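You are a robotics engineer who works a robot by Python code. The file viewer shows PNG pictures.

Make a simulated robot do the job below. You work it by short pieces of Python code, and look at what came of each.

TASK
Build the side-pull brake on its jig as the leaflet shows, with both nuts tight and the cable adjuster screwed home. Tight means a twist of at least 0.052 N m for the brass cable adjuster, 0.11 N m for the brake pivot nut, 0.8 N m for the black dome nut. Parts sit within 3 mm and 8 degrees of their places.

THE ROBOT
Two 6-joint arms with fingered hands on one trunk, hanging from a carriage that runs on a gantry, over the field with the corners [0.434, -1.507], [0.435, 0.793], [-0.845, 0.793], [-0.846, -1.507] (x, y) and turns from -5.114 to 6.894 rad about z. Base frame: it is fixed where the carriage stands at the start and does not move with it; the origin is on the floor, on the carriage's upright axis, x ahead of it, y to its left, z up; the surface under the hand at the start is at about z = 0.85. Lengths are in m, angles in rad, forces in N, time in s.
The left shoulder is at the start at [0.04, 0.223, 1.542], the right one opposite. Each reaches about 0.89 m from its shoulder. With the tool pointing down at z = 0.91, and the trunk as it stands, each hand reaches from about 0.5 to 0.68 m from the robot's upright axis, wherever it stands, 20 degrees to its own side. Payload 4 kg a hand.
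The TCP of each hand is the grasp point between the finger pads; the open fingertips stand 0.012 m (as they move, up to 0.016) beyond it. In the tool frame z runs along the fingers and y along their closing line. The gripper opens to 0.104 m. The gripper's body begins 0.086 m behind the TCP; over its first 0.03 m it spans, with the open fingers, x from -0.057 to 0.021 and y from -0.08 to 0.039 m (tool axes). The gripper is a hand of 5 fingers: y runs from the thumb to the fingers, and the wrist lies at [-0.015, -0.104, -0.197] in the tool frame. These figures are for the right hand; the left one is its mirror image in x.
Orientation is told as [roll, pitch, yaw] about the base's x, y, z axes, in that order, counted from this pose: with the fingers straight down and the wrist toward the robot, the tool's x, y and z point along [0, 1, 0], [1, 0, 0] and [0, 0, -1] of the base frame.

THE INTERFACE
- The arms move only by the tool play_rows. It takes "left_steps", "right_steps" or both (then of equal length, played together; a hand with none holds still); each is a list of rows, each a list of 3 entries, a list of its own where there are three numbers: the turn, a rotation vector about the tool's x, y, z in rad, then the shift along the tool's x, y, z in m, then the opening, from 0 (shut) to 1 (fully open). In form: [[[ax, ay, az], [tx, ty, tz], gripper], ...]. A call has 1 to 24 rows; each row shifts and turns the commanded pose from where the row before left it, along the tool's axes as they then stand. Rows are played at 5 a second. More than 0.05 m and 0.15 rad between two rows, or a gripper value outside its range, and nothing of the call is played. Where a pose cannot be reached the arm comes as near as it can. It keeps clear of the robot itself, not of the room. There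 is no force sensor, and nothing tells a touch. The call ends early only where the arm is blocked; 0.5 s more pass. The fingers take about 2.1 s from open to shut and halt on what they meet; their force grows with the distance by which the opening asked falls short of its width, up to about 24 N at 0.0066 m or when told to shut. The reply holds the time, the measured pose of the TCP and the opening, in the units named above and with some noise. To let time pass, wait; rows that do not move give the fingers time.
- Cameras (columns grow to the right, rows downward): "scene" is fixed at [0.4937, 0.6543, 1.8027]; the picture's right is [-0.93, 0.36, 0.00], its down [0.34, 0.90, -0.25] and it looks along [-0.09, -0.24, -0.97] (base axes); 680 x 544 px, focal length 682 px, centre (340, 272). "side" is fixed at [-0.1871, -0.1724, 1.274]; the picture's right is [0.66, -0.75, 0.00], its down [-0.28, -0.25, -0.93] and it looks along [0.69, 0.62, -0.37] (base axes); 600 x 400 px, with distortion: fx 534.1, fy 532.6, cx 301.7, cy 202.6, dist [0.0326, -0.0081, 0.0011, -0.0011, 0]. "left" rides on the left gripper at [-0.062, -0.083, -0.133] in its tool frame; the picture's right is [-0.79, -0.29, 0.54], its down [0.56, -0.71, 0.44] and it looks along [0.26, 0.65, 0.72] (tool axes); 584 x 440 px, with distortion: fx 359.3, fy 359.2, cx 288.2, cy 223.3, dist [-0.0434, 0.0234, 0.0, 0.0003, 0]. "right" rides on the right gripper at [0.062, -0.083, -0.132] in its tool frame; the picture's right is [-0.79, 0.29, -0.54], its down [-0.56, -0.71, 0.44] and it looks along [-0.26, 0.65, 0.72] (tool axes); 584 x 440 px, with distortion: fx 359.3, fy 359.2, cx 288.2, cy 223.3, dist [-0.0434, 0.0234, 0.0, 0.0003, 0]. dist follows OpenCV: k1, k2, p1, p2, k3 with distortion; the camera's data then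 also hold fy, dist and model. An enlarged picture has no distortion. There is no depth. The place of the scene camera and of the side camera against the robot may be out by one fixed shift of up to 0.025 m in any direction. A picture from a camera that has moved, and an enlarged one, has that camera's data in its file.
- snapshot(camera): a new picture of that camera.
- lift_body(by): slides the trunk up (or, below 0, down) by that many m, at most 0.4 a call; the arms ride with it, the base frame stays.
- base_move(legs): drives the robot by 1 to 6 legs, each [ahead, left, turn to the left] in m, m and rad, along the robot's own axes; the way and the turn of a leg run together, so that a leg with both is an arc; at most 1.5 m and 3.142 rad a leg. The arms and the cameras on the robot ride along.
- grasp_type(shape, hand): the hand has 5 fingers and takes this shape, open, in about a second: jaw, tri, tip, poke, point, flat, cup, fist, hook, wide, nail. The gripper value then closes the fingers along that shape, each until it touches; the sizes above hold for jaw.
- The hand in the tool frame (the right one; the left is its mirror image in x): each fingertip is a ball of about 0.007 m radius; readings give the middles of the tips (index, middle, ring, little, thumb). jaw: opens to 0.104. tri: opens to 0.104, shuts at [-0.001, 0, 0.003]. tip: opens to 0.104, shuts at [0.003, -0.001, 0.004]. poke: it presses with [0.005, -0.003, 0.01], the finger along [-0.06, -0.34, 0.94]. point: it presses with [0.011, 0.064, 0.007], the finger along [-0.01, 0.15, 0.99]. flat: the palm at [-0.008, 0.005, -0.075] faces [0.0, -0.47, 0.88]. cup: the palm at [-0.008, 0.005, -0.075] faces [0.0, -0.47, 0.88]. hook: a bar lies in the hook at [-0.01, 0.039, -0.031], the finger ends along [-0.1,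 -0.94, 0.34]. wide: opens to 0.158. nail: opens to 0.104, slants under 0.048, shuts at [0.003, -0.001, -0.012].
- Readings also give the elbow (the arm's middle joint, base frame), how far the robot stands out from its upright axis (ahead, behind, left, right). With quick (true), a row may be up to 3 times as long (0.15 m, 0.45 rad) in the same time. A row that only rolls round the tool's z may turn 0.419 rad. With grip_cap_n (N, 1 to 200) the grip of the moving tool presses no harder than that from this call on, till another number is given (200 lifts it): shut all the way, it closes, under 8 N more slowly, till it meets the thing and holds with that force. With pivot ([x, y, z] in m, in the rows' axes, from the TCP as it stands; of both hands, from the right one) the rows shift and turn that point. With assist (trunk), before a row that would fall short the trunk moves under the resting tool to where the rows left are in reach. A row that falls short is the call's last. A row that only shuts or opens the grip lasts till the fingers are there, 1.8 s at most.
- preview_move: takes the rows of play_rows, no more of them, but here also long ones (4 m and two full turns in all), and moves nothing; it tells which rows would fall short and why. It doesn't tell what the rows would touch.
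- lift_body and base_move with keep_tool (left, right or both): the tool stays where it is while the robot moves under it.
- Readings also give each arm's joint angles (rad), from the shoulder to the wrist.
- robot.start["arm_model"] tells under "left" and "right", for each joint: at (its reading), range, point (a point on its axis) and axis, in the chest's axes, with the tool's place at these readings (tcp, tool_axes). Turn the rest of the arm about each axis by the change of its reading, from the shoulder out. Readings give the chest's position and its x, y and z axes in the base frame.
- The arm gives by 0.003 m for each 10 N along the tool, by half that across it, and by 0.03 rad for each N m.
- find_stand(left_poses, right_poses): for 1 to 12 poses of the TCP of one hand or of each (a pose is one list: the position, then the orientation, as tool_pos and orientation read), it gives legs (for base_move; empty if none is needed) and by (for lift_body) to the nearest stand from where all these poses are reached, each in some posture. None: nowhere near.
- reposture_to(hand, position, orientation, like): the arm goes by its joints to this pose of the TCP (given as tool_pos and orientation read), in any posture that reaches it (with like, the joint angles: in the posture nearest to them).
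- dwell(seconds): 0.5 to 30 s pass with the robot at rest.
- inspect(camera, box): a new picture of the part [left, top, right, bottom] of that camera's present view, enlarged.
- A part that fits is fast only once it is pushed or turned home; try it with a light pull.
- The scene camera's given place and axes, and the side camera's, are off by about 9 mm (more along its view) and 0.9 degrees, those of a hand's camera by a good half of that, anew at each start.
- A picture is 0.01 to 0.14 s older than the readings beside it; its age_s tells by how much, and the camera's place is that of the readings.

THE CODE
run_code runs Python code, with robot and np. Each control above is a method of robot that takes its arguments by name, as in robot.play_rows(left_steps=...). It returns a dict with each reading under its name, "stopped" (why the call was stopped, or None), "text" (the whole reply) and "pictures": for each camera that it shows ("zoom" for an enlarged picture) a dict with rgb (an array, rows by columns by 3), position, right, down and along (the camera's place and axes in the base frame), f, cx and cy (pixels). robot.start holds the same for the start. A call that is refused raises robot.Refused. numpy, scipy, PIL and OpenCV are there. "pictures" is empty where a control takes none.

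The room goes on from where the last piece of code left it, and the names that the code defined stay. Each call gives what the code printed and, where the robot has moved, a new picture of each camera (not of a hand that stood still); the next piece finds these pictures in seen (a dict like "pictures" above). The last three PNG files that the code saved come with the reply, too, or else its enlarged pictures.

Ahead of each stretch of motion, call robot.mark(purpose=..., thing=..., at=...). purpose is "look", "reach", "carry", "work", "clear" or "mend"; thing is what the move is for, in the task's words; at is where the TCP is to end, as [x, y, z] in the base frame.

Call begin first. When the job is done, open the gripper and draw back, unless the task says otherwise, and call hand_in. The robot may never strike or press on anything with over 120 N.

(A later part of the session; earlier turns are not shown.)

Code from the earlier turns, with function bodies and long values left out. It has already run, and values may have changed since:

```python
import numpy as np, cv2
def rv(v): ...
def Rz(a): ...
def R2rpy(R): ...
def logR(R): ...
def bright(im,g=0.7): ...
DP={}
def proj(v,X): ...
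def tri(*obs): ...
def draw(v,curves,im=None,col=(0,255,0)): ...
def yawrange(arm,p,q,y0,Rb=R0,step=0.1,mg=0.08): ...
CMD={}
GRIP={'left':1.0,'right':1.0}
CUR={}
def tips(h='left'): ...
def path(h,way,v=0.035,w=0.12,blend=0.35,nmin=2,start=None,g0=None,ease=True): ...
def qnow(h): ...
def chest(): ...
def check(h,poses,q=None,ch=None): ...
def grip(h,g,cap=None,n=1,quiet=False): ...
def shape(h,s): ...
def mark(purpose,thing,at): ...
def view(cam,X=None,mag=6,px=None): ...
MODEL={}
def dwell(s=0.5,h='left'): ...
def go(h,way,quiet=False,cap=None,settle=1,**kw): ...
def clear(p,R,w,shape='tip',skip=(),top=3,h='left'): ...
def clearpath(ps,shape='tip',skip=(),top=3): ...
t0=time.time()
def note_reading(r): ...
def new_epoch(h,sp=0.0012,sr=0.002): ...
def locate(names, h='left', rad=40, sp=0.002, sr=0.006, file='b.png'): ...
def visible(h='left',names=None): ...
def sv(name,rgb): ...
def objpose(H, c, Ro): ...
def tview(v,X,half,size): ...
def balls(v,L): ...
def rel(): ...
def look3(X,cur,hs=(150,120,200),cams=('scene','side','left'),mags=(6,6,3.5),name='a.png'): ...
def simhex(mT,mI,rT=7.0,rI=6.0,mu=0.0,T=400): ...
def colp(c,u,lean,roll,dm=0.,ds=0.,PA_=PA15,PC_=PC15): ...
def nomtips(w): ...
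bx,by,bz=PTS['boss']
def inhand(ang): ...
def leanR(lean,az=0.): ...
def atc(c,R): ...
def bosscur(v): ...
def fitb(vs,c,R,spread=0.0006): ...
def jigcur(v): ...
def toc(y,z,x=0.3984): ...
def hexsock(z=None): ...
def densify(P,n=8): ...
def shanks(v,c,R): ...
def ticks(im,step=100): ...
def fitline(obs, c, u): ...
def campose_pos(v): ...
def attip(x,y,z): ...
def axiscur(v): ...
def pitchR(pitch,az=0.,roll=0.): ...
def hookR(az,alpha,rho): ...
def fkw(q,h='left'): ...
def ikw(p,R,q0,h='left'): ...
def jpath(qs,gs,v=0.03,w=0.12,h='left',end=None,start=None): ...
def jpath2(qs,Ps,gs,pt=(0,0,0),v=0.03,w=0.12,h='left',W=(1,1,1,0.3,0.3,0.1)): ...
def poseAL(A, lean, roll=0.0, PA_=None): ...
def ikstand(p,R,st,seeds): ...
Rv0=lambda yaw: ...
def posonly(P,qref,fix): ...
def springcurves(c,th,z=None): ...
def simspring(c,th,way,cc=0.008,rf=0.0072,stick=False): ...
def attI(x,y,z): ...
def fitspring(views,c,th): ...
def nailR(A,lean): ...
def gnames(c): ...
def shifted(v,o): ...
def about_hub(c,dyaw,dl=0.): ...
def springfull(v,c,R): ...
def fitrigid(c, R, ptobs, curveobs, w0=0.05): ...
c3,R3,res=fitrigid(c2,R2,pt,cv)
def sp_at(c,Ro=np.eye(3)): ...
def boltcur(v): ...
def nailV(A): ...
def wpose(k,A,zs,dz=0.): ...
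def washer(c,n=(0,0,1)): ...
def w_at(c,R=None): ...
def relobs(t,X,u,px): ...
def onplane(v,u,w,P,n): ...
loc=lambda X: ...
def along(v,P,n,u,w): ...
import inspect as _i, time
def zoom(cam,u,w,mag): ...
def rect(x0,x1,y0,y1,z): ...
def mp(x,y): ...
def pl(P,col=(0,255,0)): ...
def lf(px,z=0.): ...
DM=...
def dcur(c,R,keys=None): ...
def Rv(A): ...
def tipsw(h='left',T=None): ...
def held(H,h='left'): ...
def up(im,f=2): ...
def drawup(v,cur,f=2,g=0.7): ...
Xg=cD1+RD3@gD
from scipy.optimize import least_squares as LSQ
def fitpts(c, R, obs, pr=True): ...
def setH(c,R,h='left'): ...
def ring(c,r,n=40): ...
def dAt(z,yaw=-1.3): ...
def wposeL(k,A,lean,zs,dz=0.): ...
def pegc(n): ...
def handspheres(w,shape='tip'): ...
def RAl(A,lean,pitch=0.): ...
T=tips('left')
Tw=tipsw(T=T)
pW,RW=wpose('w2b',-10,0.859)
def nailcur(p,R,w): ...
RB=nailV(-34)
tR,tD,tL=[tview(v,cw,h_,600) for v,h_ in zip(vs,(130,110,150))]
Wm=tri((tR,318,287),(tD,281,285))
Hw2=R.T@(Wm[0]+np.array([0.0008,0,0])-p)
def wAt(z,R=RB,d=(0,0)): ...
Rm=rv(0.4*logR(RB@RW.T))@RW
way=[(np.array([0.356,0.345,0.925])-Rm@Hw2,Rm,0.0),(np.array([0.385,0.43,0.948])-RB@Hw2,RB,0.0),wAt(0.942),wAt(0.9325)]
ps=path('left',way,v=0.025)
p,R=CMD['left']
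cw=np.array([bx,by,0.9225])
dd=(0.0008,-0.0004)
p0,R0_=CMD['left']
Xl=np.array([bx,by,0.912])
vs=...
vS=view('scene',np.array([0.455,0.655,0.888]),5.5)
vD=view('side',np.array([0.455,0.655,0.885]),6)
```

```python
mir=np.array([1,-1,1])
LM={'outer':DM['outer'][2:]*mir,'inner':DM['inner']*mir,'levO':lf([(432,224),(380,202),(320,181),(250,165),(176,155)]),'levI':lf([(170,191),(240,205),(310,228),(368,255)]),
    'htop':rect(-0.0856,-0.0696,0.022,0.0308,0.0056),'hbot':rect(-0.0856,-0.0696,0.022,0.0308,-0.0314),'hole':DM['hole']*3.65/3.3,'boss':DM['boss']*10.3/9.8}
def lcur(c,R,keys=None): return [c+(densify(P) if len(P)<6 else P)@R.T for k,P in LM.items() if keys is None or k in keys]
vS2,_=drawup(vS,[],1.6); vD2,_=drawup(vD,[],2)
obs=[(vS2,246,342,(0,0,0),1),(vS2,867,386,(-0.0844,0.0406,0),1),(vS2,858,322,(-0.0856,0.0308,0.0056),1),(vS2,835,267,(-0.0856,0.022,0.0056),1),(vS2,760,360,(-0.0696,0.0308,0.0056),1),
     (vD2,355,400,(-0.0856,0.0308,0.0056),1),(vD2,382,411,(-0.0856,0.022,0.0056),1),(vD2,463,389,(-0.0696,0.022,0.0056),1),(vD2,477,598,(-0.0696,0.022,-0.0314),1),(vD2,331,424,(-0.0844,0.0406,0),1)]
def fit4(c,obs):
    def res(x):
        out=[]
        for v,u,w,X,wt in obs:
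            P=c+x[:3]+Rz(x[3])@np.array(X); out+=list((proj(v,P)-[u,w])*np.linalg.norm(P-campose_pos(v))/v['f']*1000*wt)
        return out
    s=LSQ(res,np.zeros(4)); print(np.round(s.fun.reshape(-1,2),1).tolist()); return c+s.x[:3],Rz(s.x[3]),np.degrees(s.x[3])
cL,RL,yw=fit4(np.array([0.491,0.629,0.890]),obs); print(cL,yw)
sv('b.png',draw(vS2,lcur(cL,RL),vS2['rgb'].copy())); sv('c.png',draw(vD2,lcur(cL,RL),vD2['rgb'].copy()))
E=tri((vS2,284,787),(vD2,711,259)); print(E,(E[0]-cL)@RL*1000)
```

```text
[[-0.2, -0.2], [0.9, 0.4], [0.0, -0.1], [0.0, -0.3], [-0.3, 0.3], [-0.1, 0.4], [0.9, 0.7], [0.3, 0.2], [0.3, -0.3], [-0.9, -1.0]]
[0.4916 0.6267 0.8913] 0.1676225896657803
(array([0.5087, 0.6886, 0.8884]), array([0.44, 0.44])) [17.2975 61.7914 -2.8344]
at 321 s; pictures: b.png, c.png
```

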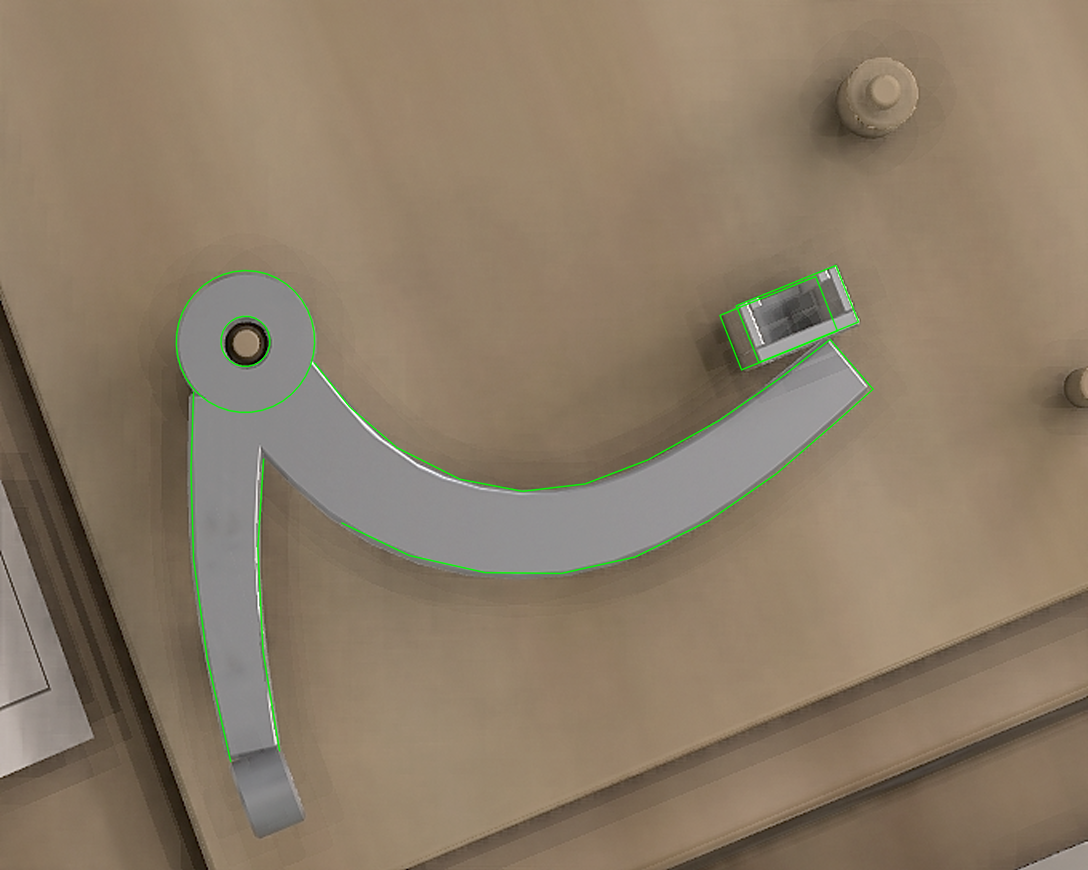

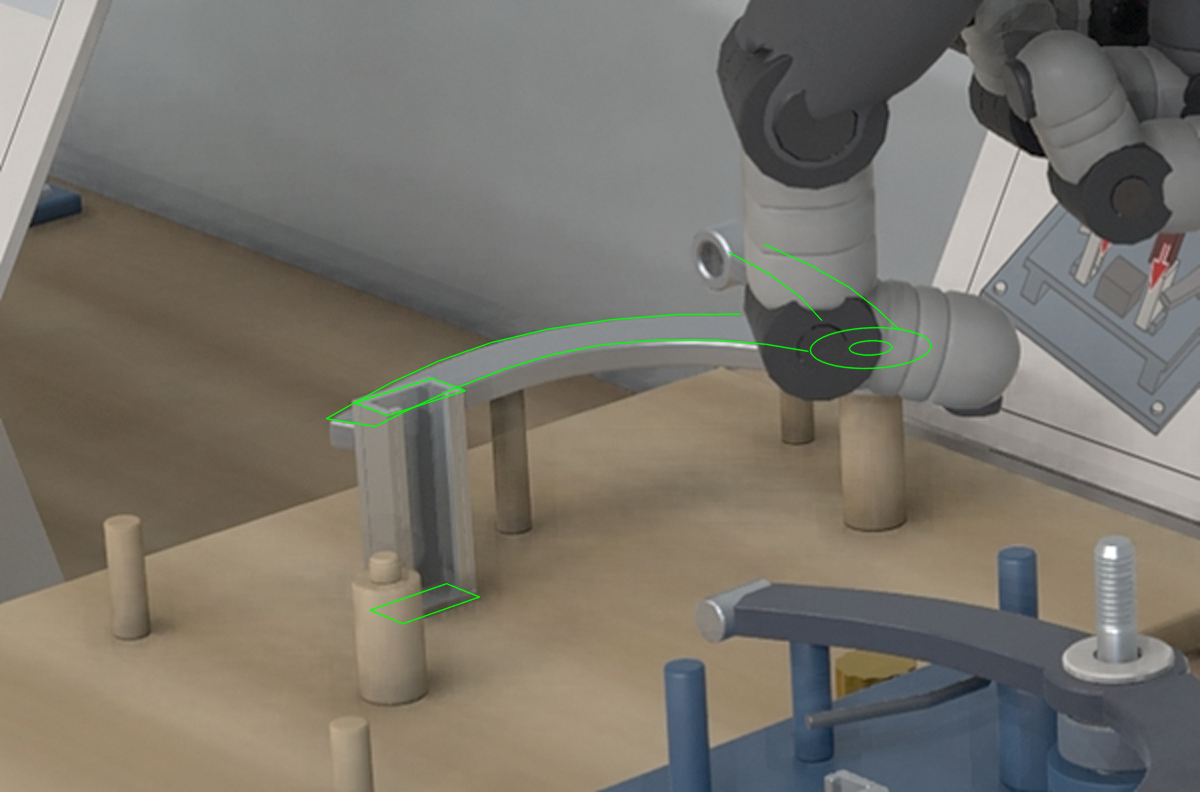

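```python
cL=np.array([0.4916,0.6267,0.8910]); RL=np.eye(3)
gL=np.array([-0.046,0.0437,-0.0027]); RgL=Rv(-88.3)
cT=np.array([0.001,-0.0005,0.0036])
pg=cL+gL-RgL@cT
print(pg,clear(pg,RgL,0.027,'tip',top=4))
p0,R0_=CMD['left']
way=[(np.array([0.42,0.56,0.952]),Rv(-60),0.6),(pg+[0,-0.005,0.045],RgL,0.3),(pg+[0,0,0.02],RgL,0.27),(pg+[0,0,0.012],RgL,0.27)]
ps=path('left',way,v=0.03); print(len(ps),clearpath(ps,'tip',top=4),check('left',ps)[0][-1])
HL=(RgL.T@(cL-pg),RgL.T)
print(check('left',path('left',way+[objpose(HL,np.array([bx,by,0.945]),RL)+(0.,),objpose(HL,np.array([bx,by,0.9155]),RL)+(0.,)])) is not None)
mark('reach','light arm',pg)
r=shape('left','tri'); GRIP['left']=1.0
r=go('left',way,v=0.03,settle=2)
T=tips('left'); Tw=tipsw(T=T); print((Tw-cL)*1000)
Xg=cL+gL+[0,0,0.006]
vs=look3(Xg,lambda v:lcur(cL,RL)+balls(v,[(Tw[0],0.007),(Tw[1],0.007),(Tw[4],0.008)]),hs=(120,120,200),cams=('right','side','left'),mags=(6,6,3),name='a.png')
```

```text
[0.4446 0.6699 0.8919] [(12.1, 'wrist', 'leaflet2'), (21.1, 'index', 'trayB'), (21.1, 'thumb', 'trayB'), (28.4, 'palm', 'leaflet2')]
IK fails at 9 [0.4396 0.6435 0.94  ] [ 0.96  0.71  0.03  0.88 -1.66 -2.4 ]
Traceback (most recent call last):
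  File "code226", line 8, in <module>
    ps=path('left',way,v=0.03); print(len(ps),clearpath(ps,'tip',top=4),check('left',ps)[0][-1])
                                                                        ~~~~~~~~~~~~~~~~^^^
TypeError: 'NoneType' object is not subscriptable
at 321 s; pictures: none, as the robot has not moved
```

```python
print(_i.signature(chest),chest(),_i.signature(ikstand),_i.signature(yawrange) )
print(robot.start['arm_model']['left'])
print(robot.find_stand(left_poses=[list(pg+[0,0,z])+list(R2rpy(RgL)) for z in (0,0.05)]))
```

```text
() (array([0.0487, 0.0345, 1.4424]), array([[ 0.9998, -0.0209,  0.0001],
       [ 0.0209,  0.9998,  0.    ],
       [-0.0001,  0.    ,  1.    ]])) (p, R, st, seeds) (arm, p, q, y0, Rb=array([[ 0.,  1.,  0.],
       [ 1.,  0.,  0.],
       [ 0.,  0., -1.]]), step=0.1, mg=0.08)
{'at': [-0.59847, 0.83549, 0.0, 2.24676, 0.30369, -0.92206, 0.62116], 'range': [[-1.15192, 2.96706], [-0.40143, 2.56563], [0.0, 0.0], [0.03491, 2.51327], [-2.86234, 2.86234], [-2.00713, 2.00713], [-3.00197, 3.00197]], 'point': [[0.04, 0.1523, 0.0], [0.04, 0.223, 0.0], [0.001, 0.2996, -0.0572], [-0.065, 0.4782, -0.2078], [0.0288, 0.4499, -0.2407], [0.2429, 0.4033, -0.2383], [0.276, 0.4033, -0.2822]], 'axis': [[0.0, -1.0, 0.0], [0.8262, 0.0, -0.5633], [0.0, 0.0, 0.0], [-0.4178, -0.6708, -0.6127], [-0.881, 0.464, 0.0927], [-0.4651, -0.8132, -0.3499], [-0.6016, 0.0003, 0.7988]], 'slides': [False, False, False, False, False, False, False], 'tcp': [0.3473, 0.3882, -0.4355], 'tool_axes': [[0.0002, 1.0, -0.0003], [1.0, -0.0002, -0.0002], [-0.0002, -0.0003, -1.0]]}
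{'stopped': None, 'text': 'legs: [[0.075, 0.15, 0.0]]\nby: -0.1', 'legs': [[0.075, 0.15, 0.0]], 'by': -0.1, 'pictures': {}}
at 321 s; pictures: scene, side
```

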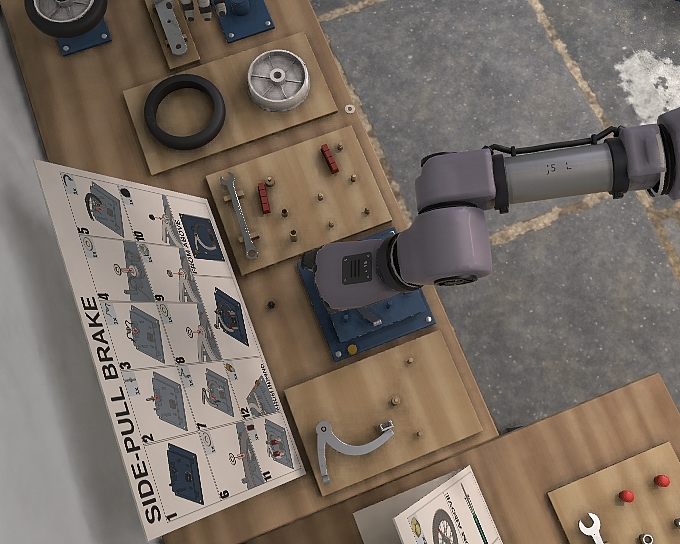

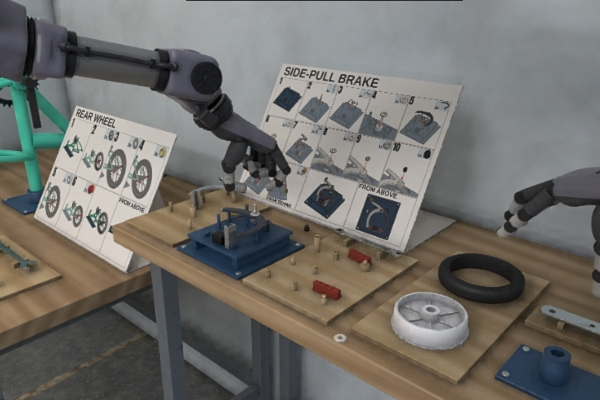

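```python
RNG=np.array([[-1.15,2.96],[-0.1,2.56],[0.25,2.51],[-2.86,2.86],[-2.0,2.0],[-3.0,3.0]])
def okq(q,mg=0.06): return q is not None and np.all(q>RNG[:,0]+mg*np.array([1,0,1,1,1,1])) and np.all(q<RNG[:,1]-mg)
def span(P,off,stn,A0=-50,lo=-230,hi=130,Rf=Rv):
    seeds=[qnow('left'),[-0.2,0.72,1.77,1.35,-1.54,-1.61],[-0.5,0.15,1.93,0.17,-0.78,-0.06]]
    q0=ikstand(P-Rf(A0)@off,Rf(A0),stn,seeds)
    if not okq(q0): return None
    out=[]
    for s,lim in ((-5,lo),(5,hi)):
        q=q0;A=A0
        while A!=lim:
            qn=ikstand(P-Rf(A+s)@off,Rf(A+s),stn,[q])
            if not okq(qn) or np.abs(qn-q).max()>0.45: break
            q=qn;A+=s
        out.append(A)
    return out
Z=np.zeros(3)
for stn in [(0.0487,0.0345,-0.1,0.021),(0.0487,0.0345,-0.2,0.021),(0.0487,0.0345,-0.28,0.021),(0.0487,0.12,-0.1,0.021),(0.0487,0.12,-0.2,0.021),(0.0487,0.18,-0.1,0.021),(0.0,0.18,-0.15,0.021),(0.1,0.1,-0.1,0.021),(0.0487,0.0345,-0.1,0.3),(0.0487,0.0345,-0.15,0.5),(0.08,0.05,-0.15,0.3)]:
    print(stn,'light',span(pg+[0,0,0.03],Z,stn),'bolt',span(np.array([bx,by,0.92]),Z,stn),'w3',span(np.array([0.281,0.189,0.85]),Z,stn,A0=-85),'wrench',span(np.array([0.495,0.30,0.875]),Z,stn),'padF',span(np.array([0.342,0.264,0.87]),Z,stn,A0=-70))
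```

```text
(0.0487, 0.0345, -0.1, 0.021) light None bolt [-115, 125] w3 [-100, -65] wrench [-130, 10] padF [-115, -15]
(0.0487, 0.0345, -0.2, 0.021) light [-75, 130] bolt [-50, -50] w3 None wrench [-95, 5] padF [-100, -20]
(0.0487, 0.0345, -0.28, 0.021) light [-75, -30] bolt None w3 None wrench [-85, 0] padF None
(0.0487, 0.12, -0.1, 0.021) light [-100, 130] bolt [-110, 65] w3 None wrench [-135, -40] padF None
(0.0487, 0.12, -0.2, 0.021) light [-95, -15] bolt [-110, 55] w3 None wrench [-90, -45] padF None
(0.0487, 0.18, -0.1, 0.021) light [-115, 130] bolt [-110, 15] w3 None wrench None padF None
(0.0, 0.18, -0.15, 0.021) light [-100, 125] bolt [-100, 15] w3 None wrench None padF None
(0.1, 0.1, -0.1, 0.021) light [-120, 130] bolt [-120, 120] w3 None wrench [-115, -30] padF [-110, -60]
(0.0487, 0.0345, -0.1, 0.3) light None bolt [-95, 60] w3 None wrench None padF None
(0.0487, 0.0345, -0.15, 0.5) light None bolt [-75, 10] w3 None wrench None padF None
(0.08, 0.05, -0.15, 0.3) light [-60, 130] bolt [-85, 50] w3 None wrench None padF None
at 321 s; pictures: none, as the robot has not moved
```

```python
seeds=[qnow('left'),[-0.2,0.72,1.77,1.35,-1.54,-1.61],[-0.1,0.9,1.0,1.4,-1.6,-1.9],[-0.3,0.1,1.9,0.6,-1.3,-1.3]]
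pD,RDst=objpose(HL,np.array([bx,by,0.9155]),RL)
res=[]
t0=time.time()
for x in (0.03,0.06,0.09,0.12):
  for y in (0.03,0.06,0.09,0.12,0.15):
    for hd in (-0.45,-0.3,-0.15,0.02):
      for dz in (-0.05,-0.1,-0.15):
        stn=(x,y,dz,hd)
        q1=ikstand(pg+[0,0,0.025],RgL,stn,seeds[2:3])
        if not okq(q1) or q1[2]<0.45: continue
        q2=ikstand(pD+[0,0,0.03],RDst,stn,seeds[1:2])
        if not okq(q2): continue
        best=None
        for A in (-110,-95,-80):
            p,R=wpose('w3',A,0.851); q3=ikstand(p,R,stn,seeds[3:])
            if okq(q3) and (best is None or q3[1]>best[1][1]): best=(A,q3)
        if best: res.append((stn,q1.round(2),best[0],best[1].round(2)))
print(time.time()-t0,len(res))
for r_ in sorted(res,key=lambda r:-min(r[3][1]+0.1,(r[1][2]-0.3)/3))[:14]: print(r_,span(np.array([bx,by,0.92]),Z,r_[0]))
```

```text
Traceback (most recent call last):
  File "code229", line 2, in <module>
    pD,RDst=objpose(HL,np.array([bx,by,0.9155]),RL)
                    ^^
NameError: name 'HL' is not defined
at 321 s; pictures: none, as the robot has not moved
```

```python
HL=(RgL.T@(cL-pg),RgL.T)
pD,RDst=objpose(HL,np.array([bx,by,0.9155]),RL)
res=[]
t0=time.time()
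for x in (0.03,0.06,0.09,0.12):
  for y in (0.03,0.06,0.09,0.12,0.15):
    for hd in (-0.45,-0.3,-0.15,0.02):
      for dz in (-0.05,-0.1,-0.15):
        stn=(x,y,dz,hd)
        q1=ikstand(pg+[0,0,0.025],RgL,stn,seeds[2:3])
        if not okq(q1) or q1[2]<0.45: continue
        q2=ikstand(pD+[0,0,0.03],RDst,stn,seeds[1:2])
        if not okq(q2): continue
        best=None
        for A in (-110,-95,-80):
            p,R=wpose('w3',A,0.851); q3=ikstand(p,R,stn,seeds[3:])
            if okq(q3) and (best is None or q3[1]>best[1][1]): best=(A,q3)
        if best: res.append((stn,q1.round(2),best[0],best[1].round(2)))
print(time.time()-t0,len(res))
for r_ in sorted(res,key=lambda r:-min(r[3][1]+0.1,(r[1][2]-0.3)/3))[:14]: print(r_,span(np.array([bx,by,0.92]),Z,r_[0]))
```

```text
1.648125171661377 0
at 321 s; pictures: none, as the robot has not moved
```

```python
mark('reach','light arm',pg)
r=robot.base_move(legs=[[0.045,0.08,0.0]]); note_reading(r); print(r['stopped'],r['robot x, y, heading'],r['chest position'])
r=shape('left','tri')
new_epoch('left'); new_epoch('right')
print(visible('left'),visible('right'))
```

```text
None [0.0908, 0.1178, 0.018] [0.0912, 0.1153, 1.4436]
left fk [0.4393 0.5419 0.948 ] read [0.4406 0.5425 0.9482]
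right fk [0.4677 0.0794 0.9803] read [0.468  0.0804 0.9793]
['tubeT', 'ring', 'post2', 'post3', 'post4'] ['w2', 'peg1', 'post1', 'post2', 'post3', 'post4']
at 324 s; pictures: scene, right, left, side
```

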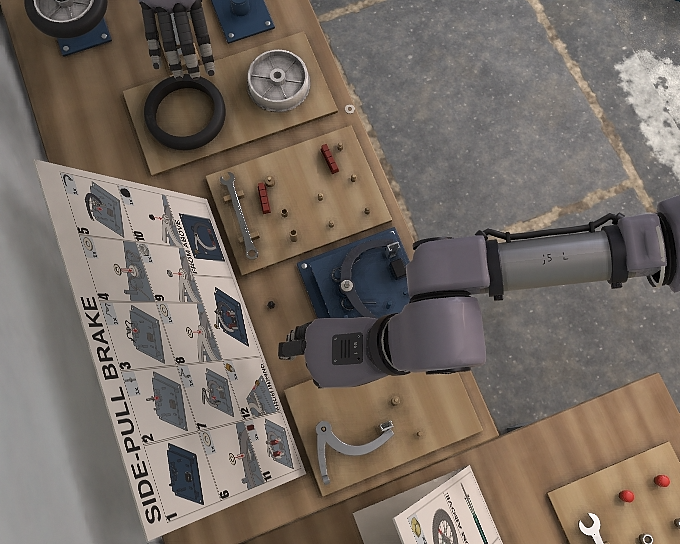

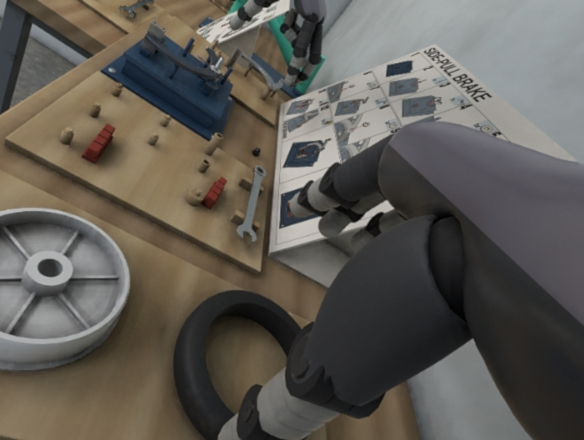

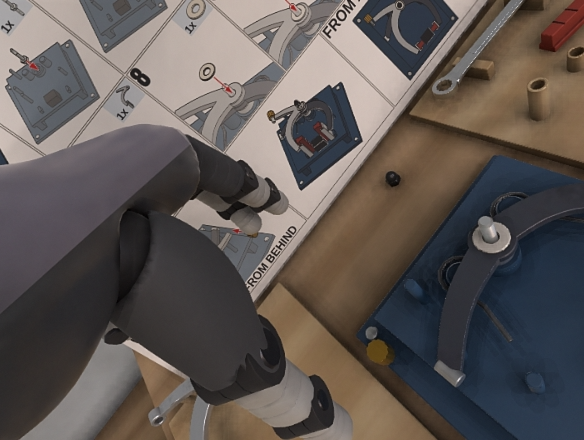

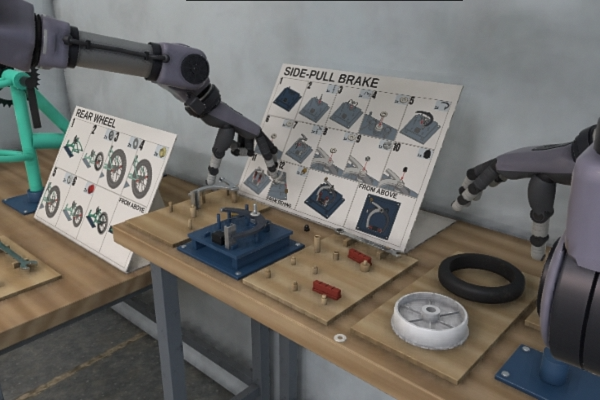

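```python
dL=locate(['tubeT','ring','post2','post4','tube','adj','lighthole'][:6],'left',rad=60,file='a.png')
dR=locate(['tube','tubeT','ring','pegS','peg3','peg1','post2'],'right',rad=50,file='b.png')
```

```text
Traceback (most recent call last):
  File "code233", line 1, in <module>
    dL=locate(['tubeT','ring','post2','post4','tube','adj','lighthole'][:6],'left',rad=60,file='a.png')
  File "code46", line 6, in locate
    v=view(h,PTS[k]); cs=MODEL[k](v,PTS[k]); o,sc=fit2d(v,cs,rad); ob.append((v,k,proj(v,PTS[k])+o))
                         ~~~~~^^^
KeyError: 'adj'
at 330 s; pictures: 1003_zoom.png, 1004_zoom.png, 1005_zoom.png
```

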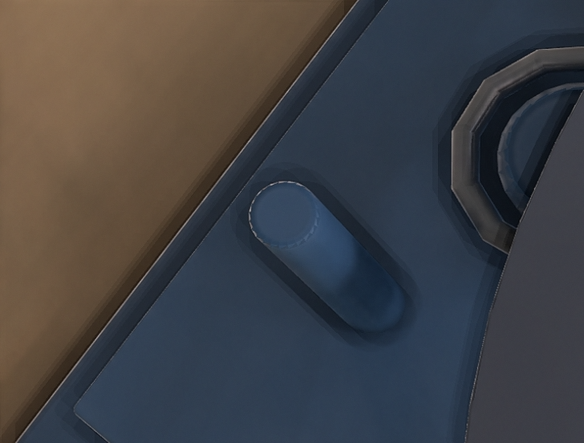

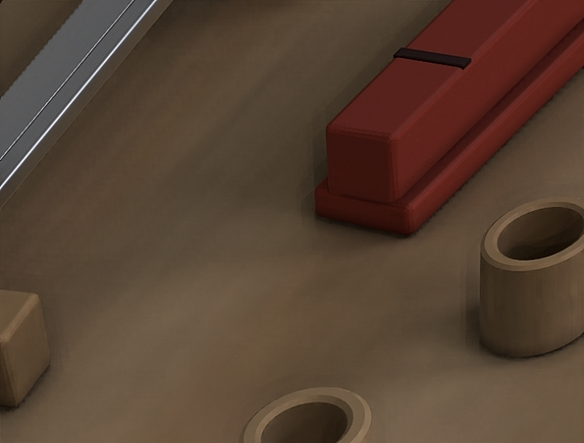

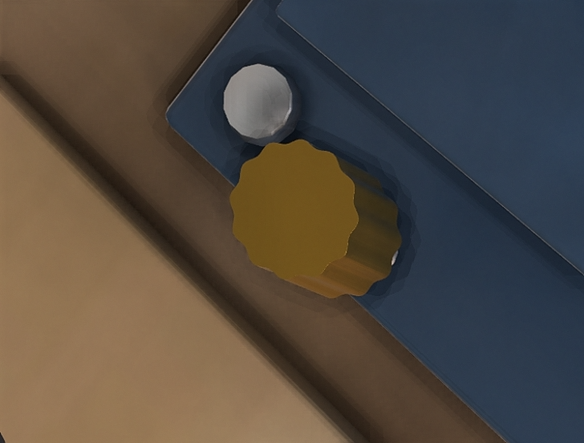

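```python
print(list(MODEL.keys()))
dL=locate(['tubeT','ring','post2','post4'],'left',rad=60,file='a.png')
dR=locate(['tube','tubeT','ring','pegS','peg3','peg1','post2'],'right',rad=50,file='b.png')
```

```text
['w1', 'w2', 'w3', 'bolttop', 'tube', 'ring', 'pegS', 'boss', 'rivA', 'rivC', 'rivD', 'peg1', 'tubeT', 'post1', 'post2', 'post3', 'post4', 'wheelhub', 'peg3', 'hub']
dp [ 0.04  0.64 -0.94 -2.12 19.91  5.22] res [-0.7 -0.2 13.9  0.   0.4 -0.6 -0.9  1.7]
dp [ 0.86  2.29 -2.87  4.48 -2.83  1.54] res [  0.1   0.4   0.7   1.1  -9.6  -5.6   0.5   0.3  -2.9 -12.7   0.6   4.    0.3  -0.5]
at 339 s; pictures: a.png, b.png
```

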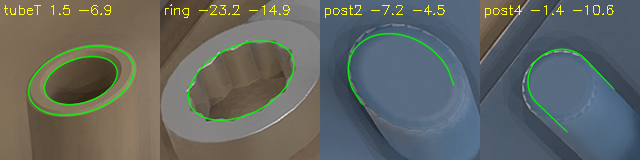

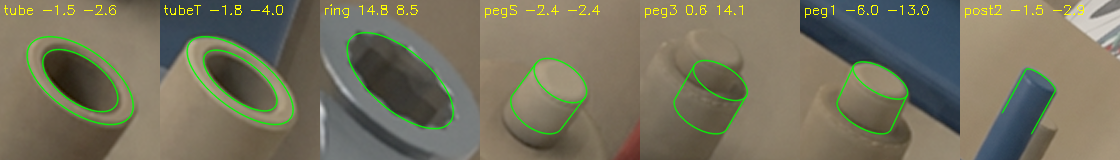

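```python
DP[CUR['left']]=np.zeros(6)
dR=locate(['tube','tubeT','pegS','post2','post4','post1'],'right',rad=14,sp=0.001,sr=0.003,file='b.png')
GRIP['left']=1.0
way=[(np.array([0.443,0.60,0.945]),Rv(-62),0.6),(pg+[0,-0.004,0.036],RgL,0.3),(pg+[0,0,0.02],RgL,0.27),(pg+[0,0,0.012],RgL,0.27)]
ps=path('left',way,v=0.025); print(len(ps),clearpath(ps,'tip',top=4),check('left',ps)[0][-1])
r=go('left',way,v=0.025,settle=2)
T=tips('left'); Tw=tipsw(T=T); print((Tw-cL)*1000)
Xg=cL+gL+[0,0,0.006]
vs=look3(Xg,lambda v:lcur(cL,RL)+balls(v,[(Tw[0],0.007),(Tw[1],0.007),(Tw[4],0.008)]),hs=(120,120,200),cams=('right','side','left'),mags=(6,6,3),name='a.png')
```

```text
dp [ 0.27 -0.83 -0.15  1.79  1.12 -1.47] res [ -0.7   0.5  -0.8   1.7   0.2  -0.1  -1.8   1.8   6.  -10.8   3.2  -5.4]
13 [(23.5, 'wrist', 'leaflet2', 12), (30.1, 'thumb', 'leaflet2', 12), (33.1, 'index', 'trayB', 12), (33.1, 'thumb', 'trayB', 12)] [ 0.3151  0.7553  0.9003  1.3047 -1.673  -2.0365]
left155 t 348.4 cmd [0.4446 0.6699 0.9039] rpy [  0.1   0.  -88.4] w 0.0388 | read-cmd [ 1.1  0.3 -0.6] fk-cmd [-0.4  0.   0.5] rot [ 0. -1. -1.] 
[[-55.2435   1.2071   9.2   ]
 [-36.2513  21.9796   9.3   ]
 [-20.7714  49.8511  68.1   ]
 [ -5.7908  54.0974  74.3   ]
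 [-47.5315  64.9639  10.3   ]]
at 349 s; pictures: scene, left, side, b.png, a.png
```

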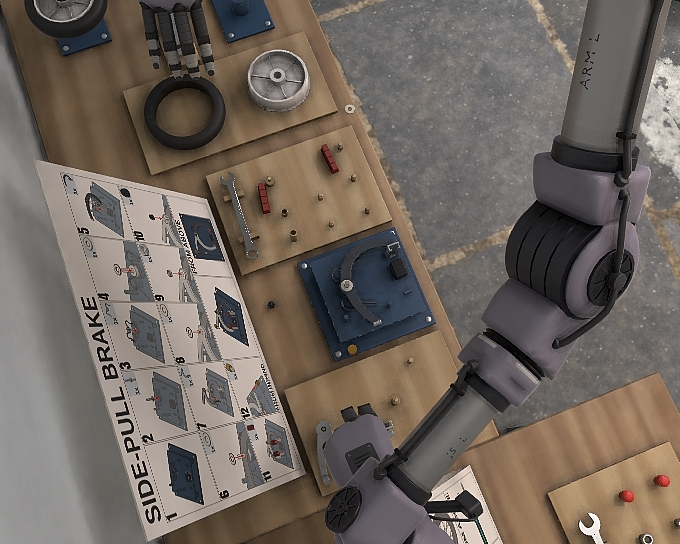

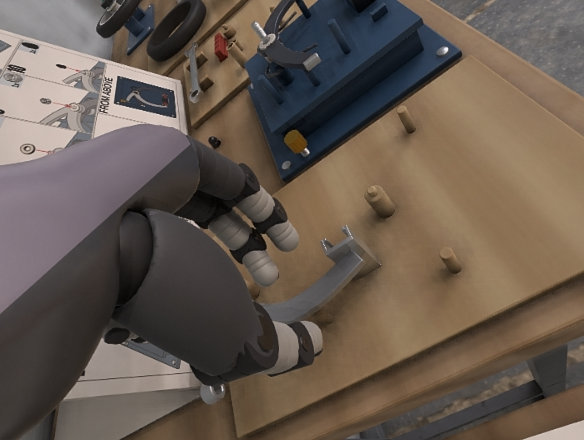

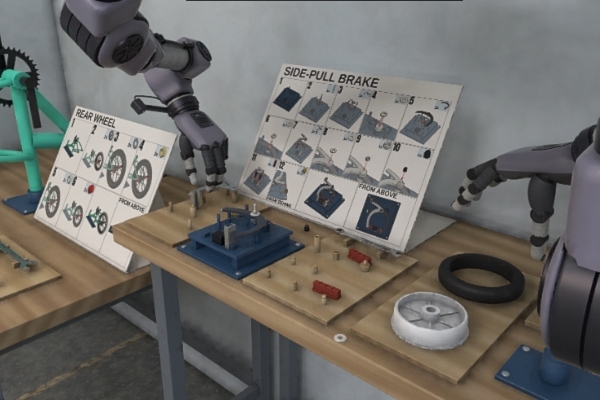

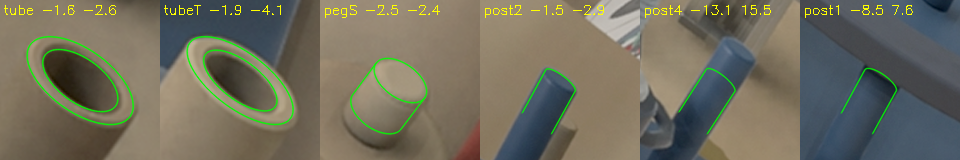

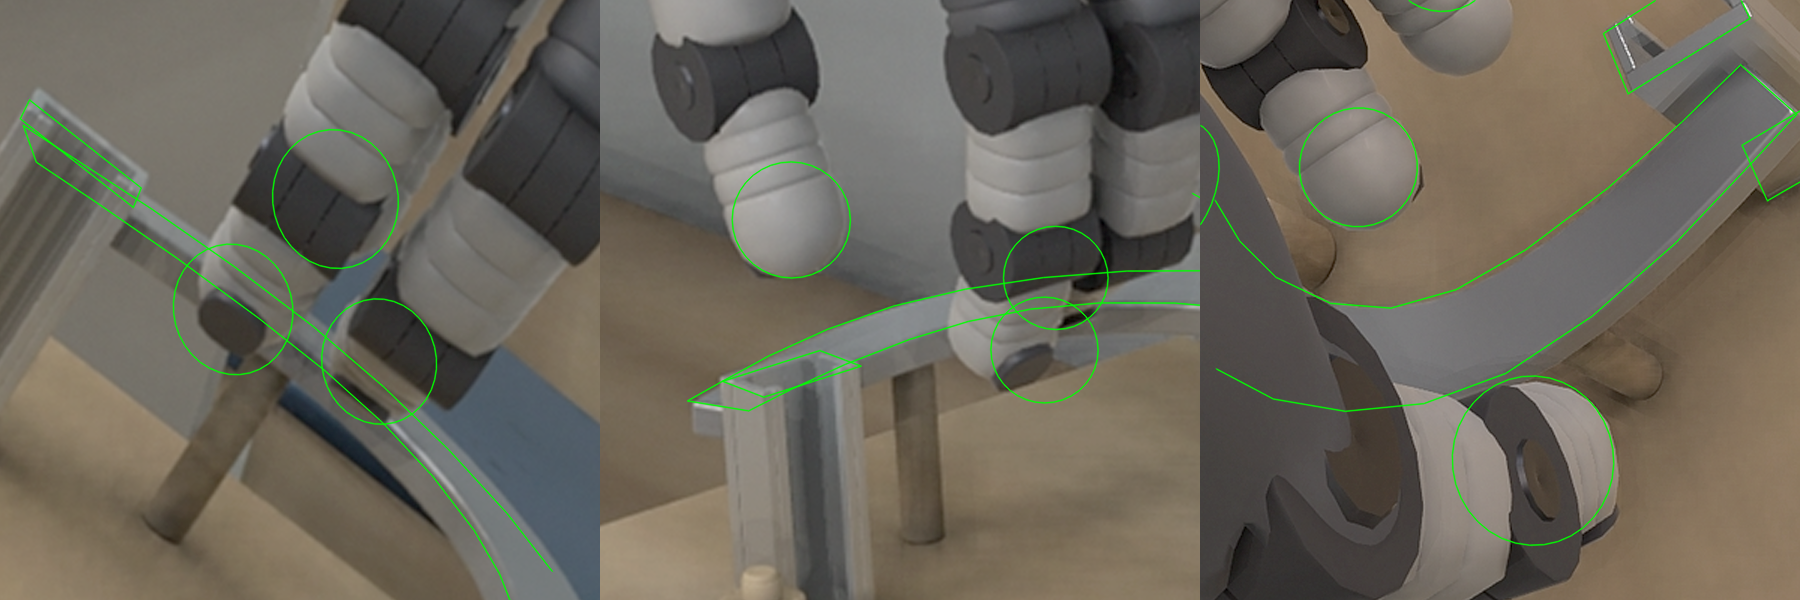

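```python
r=dwell(0.5)
T=tips('left'); Tw=tipsw(T=T); print(T); print((Tw-cL)*1000)
vs=look3(Xg,lambda v:lcur(cL,RL)+balls(v,[(Tw[0],0.007),(Tw[1],0.007),(Tw[4],0.008)]),hs=(120,120,260),cams=('right','side','left'),mags=(6,6,3),name='a.png')
```

```text
left156 t 349.3 cmd [0.4446 0.6699 0.9039] rpy [  0.1   0.  -88.4] w 0.0297 | read-cmd [ 1.1  0.3 -0.6] fk-cmd [0.6 0.  0.7] rot [ 0. -1. -1.] 
[[-0.0083  0.0226  0.0031]
 [ 0.0097  0.0198  0.0026]
 [ 0.0266 -0.0071 -0.056 ]
 [ 0.0418 -0.0103 -0.0606]
 [-0.0003 -0.0202  0.0028]]
[[-54.6106  20.3343   9.8   ]
 [-36.7016  23.667   10.3   ]
 [-20.6071  51.0566  68.9   ]
 [ -5.5087  54.7061  73.5   ]
 [-47.8839  63.3528  10.1   ]]
at 349 s; pictures: scene, left, side, a.png
```

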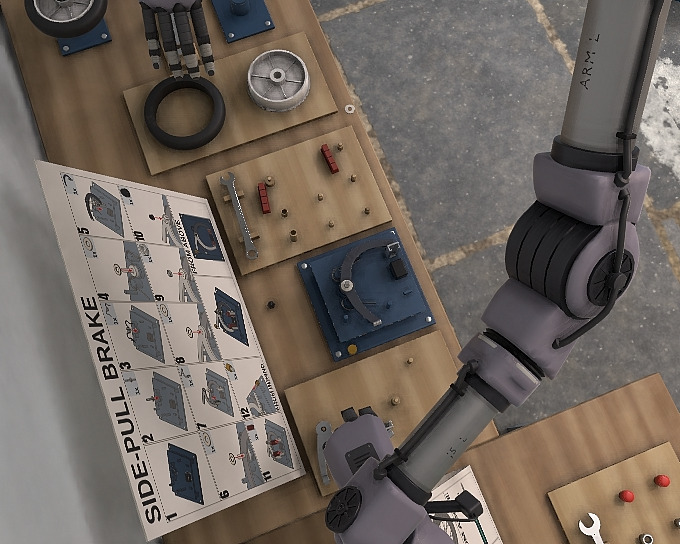

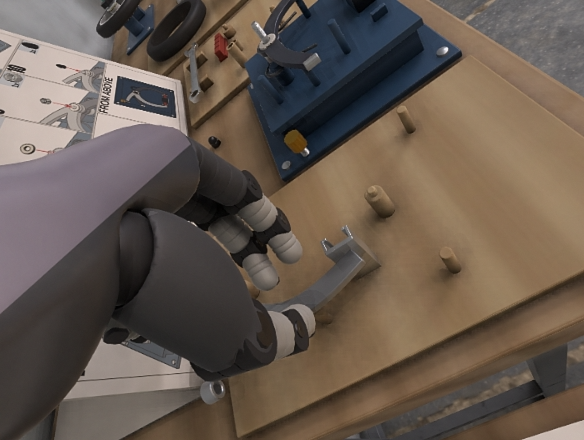

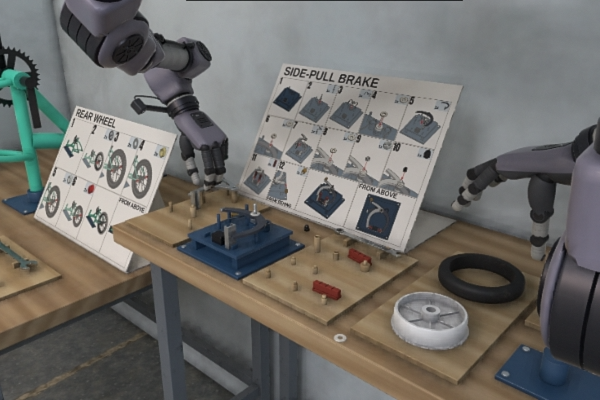

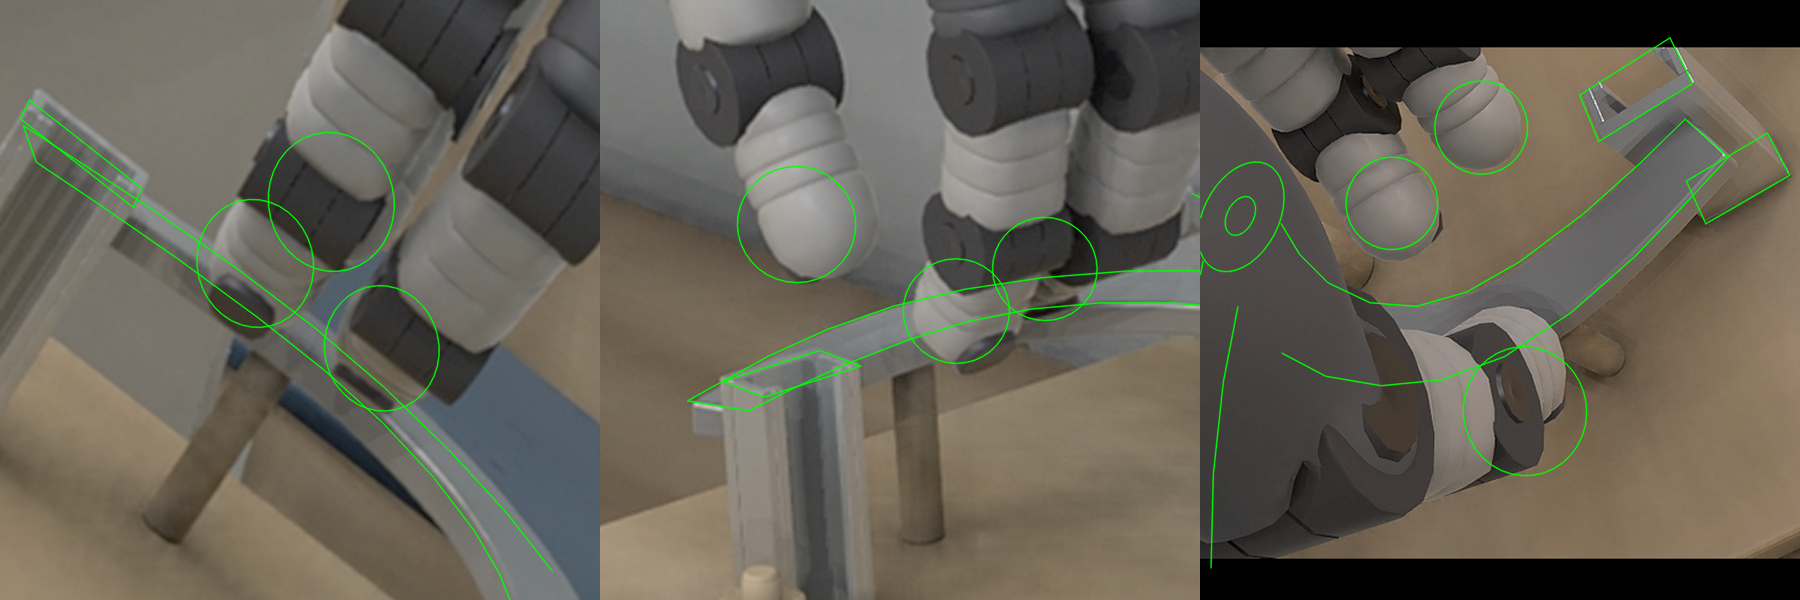

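```python
r=dwell(0.5)
T=tips('left'); Tw=tipsw(T=T); print(T); print((Tw-cL)*1000)
vs=look3(Xg,lambda v:lcur(cL,RL)+balls(v,[(Tw[0],0.007),(Tw[1],0.007),(Tw[4],0.008)]),hs=(120,120,260),cams=('right','side','left'),mags=(6,6,3),name='a.png')
```

```text
left157 t 349.8 cmd [0.4446 0.6699 0.9039] rpy [  0.1   0.  -88.4] w 0.0275 | read-cmd [ 1.1  0.3 -0.6] fk-cmd [0.6 0.  0.7] rot [ 0. -1. -1.] 
[[-0.0075  0.0204  0.0044]
 [ 0.0103  0.0214  0.0039]
 [ 0.0259 -0.0069 -0.0554]
 [ 0.0422 -0.0104 -0.0618]
 [ 0.0005 -0.0225  0.0032]]
[[-53.8762  22.557    8.5   ]
 [-36.0544  22.0855   9.    ]
 [-21.3008  50.8359  68.3   ]
 [ -5.1118  54.8179  74.7   ]
 [-47.1524  65.6755   9.7   ]]
at 350 s; pictures: scene, side, a.png
```

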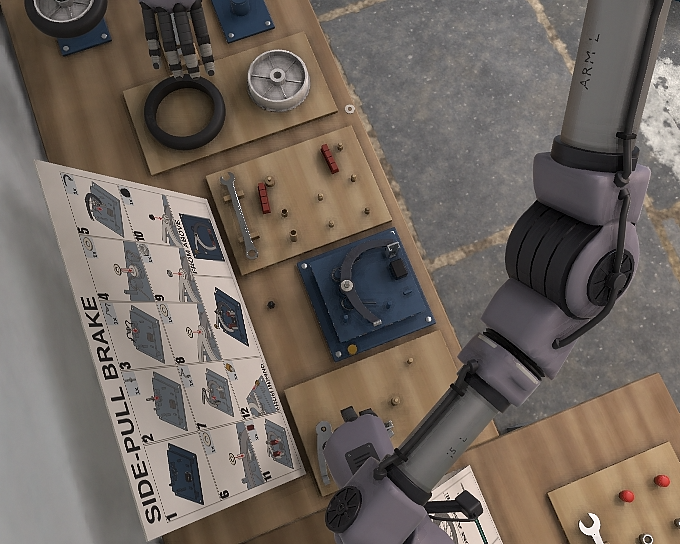

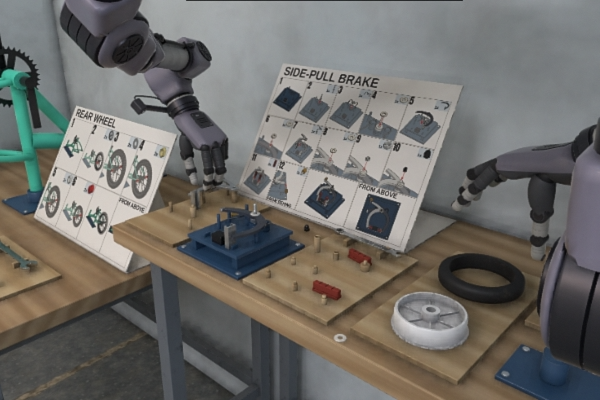

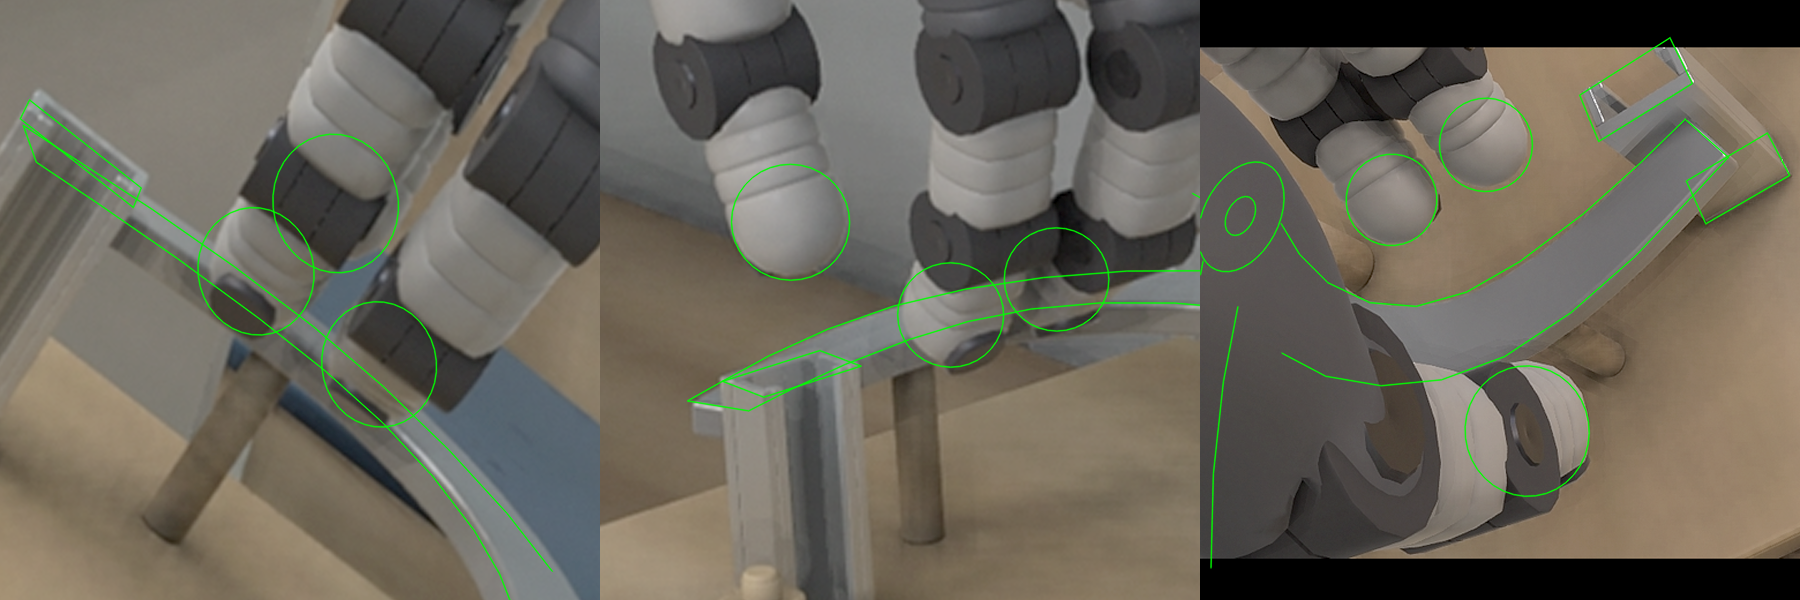

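```python
pg=pg+np.array([0,0,-0.0005])
r=go('left',[(pg,RgL,0.27)],v=0.005,settle=1)
r=grip('left',0.0,cap=16,n=2)
HL=(RgL.T@(cL-pg),RgL.T)
print(tips('left'))
mark('carry','light arm',pD)
r=go('left',[(pg+[0,0,0.012],RgL,0.0)],v=0.003,settle=1)
c_,R_=held(HL); print(tips('left'))
vs=look3(c_+np.array([-0.03,0.03,-0.005]),lambda v:lcur(c_,R_),hs=(200,220,220),cams=('right','side','left'),mags=(6,6,1.7),name='a.png')
```

```text
left158 t 351.3 cmd [0.4446 0.6699 0.8914] rpy [  0.1   0.  -88.4] w 0.0275 | read-cmd [ 0.6  1.1 -1.2] fk-cmd [0.1 0.4 0.3] rot [ 0. -1. -1.] 
left159 t 352.8 cmd [0.4446 0.6699 0.8914] rpy [  0.1   0.  -88.4] w 0.0083 | read-cmd [ 0.4  1.2 -1.2] fk-cmd [0.1 0.4 0.3] rot [ 0. -1. -1.] 
[[-0.0058  0.0085  0.0035]
 [ 0.01    0.0104  0.0043]
 [ 0.0253 -0.0069 -0.0585]
 [ 0.0429 -0.0093 -0.0648]
 [-0.0007 -0.012   0.0028]]
left160 t 354.6 cmd [0.4446 0.6699 0.9034] rpy [  0.1   0.  -88.4] w 0.0065 | read-cmd [ 0.2  0.9 -0.5] fk-cmd [0.1 0.6 0.1] rot [ 0. -1. -1.] 
[[-0.0058  0.0085  0.0035]
 [ 0.01    0.0106  0.0049]
 [ 0.0272 -0.0037 -0.0649]
 [ 0.0438 -0.0067 -0.0712]
 [-0.0005 -0.0135  0.003 ]]
at 355 s; pictures: scene, left, side, a.png
```

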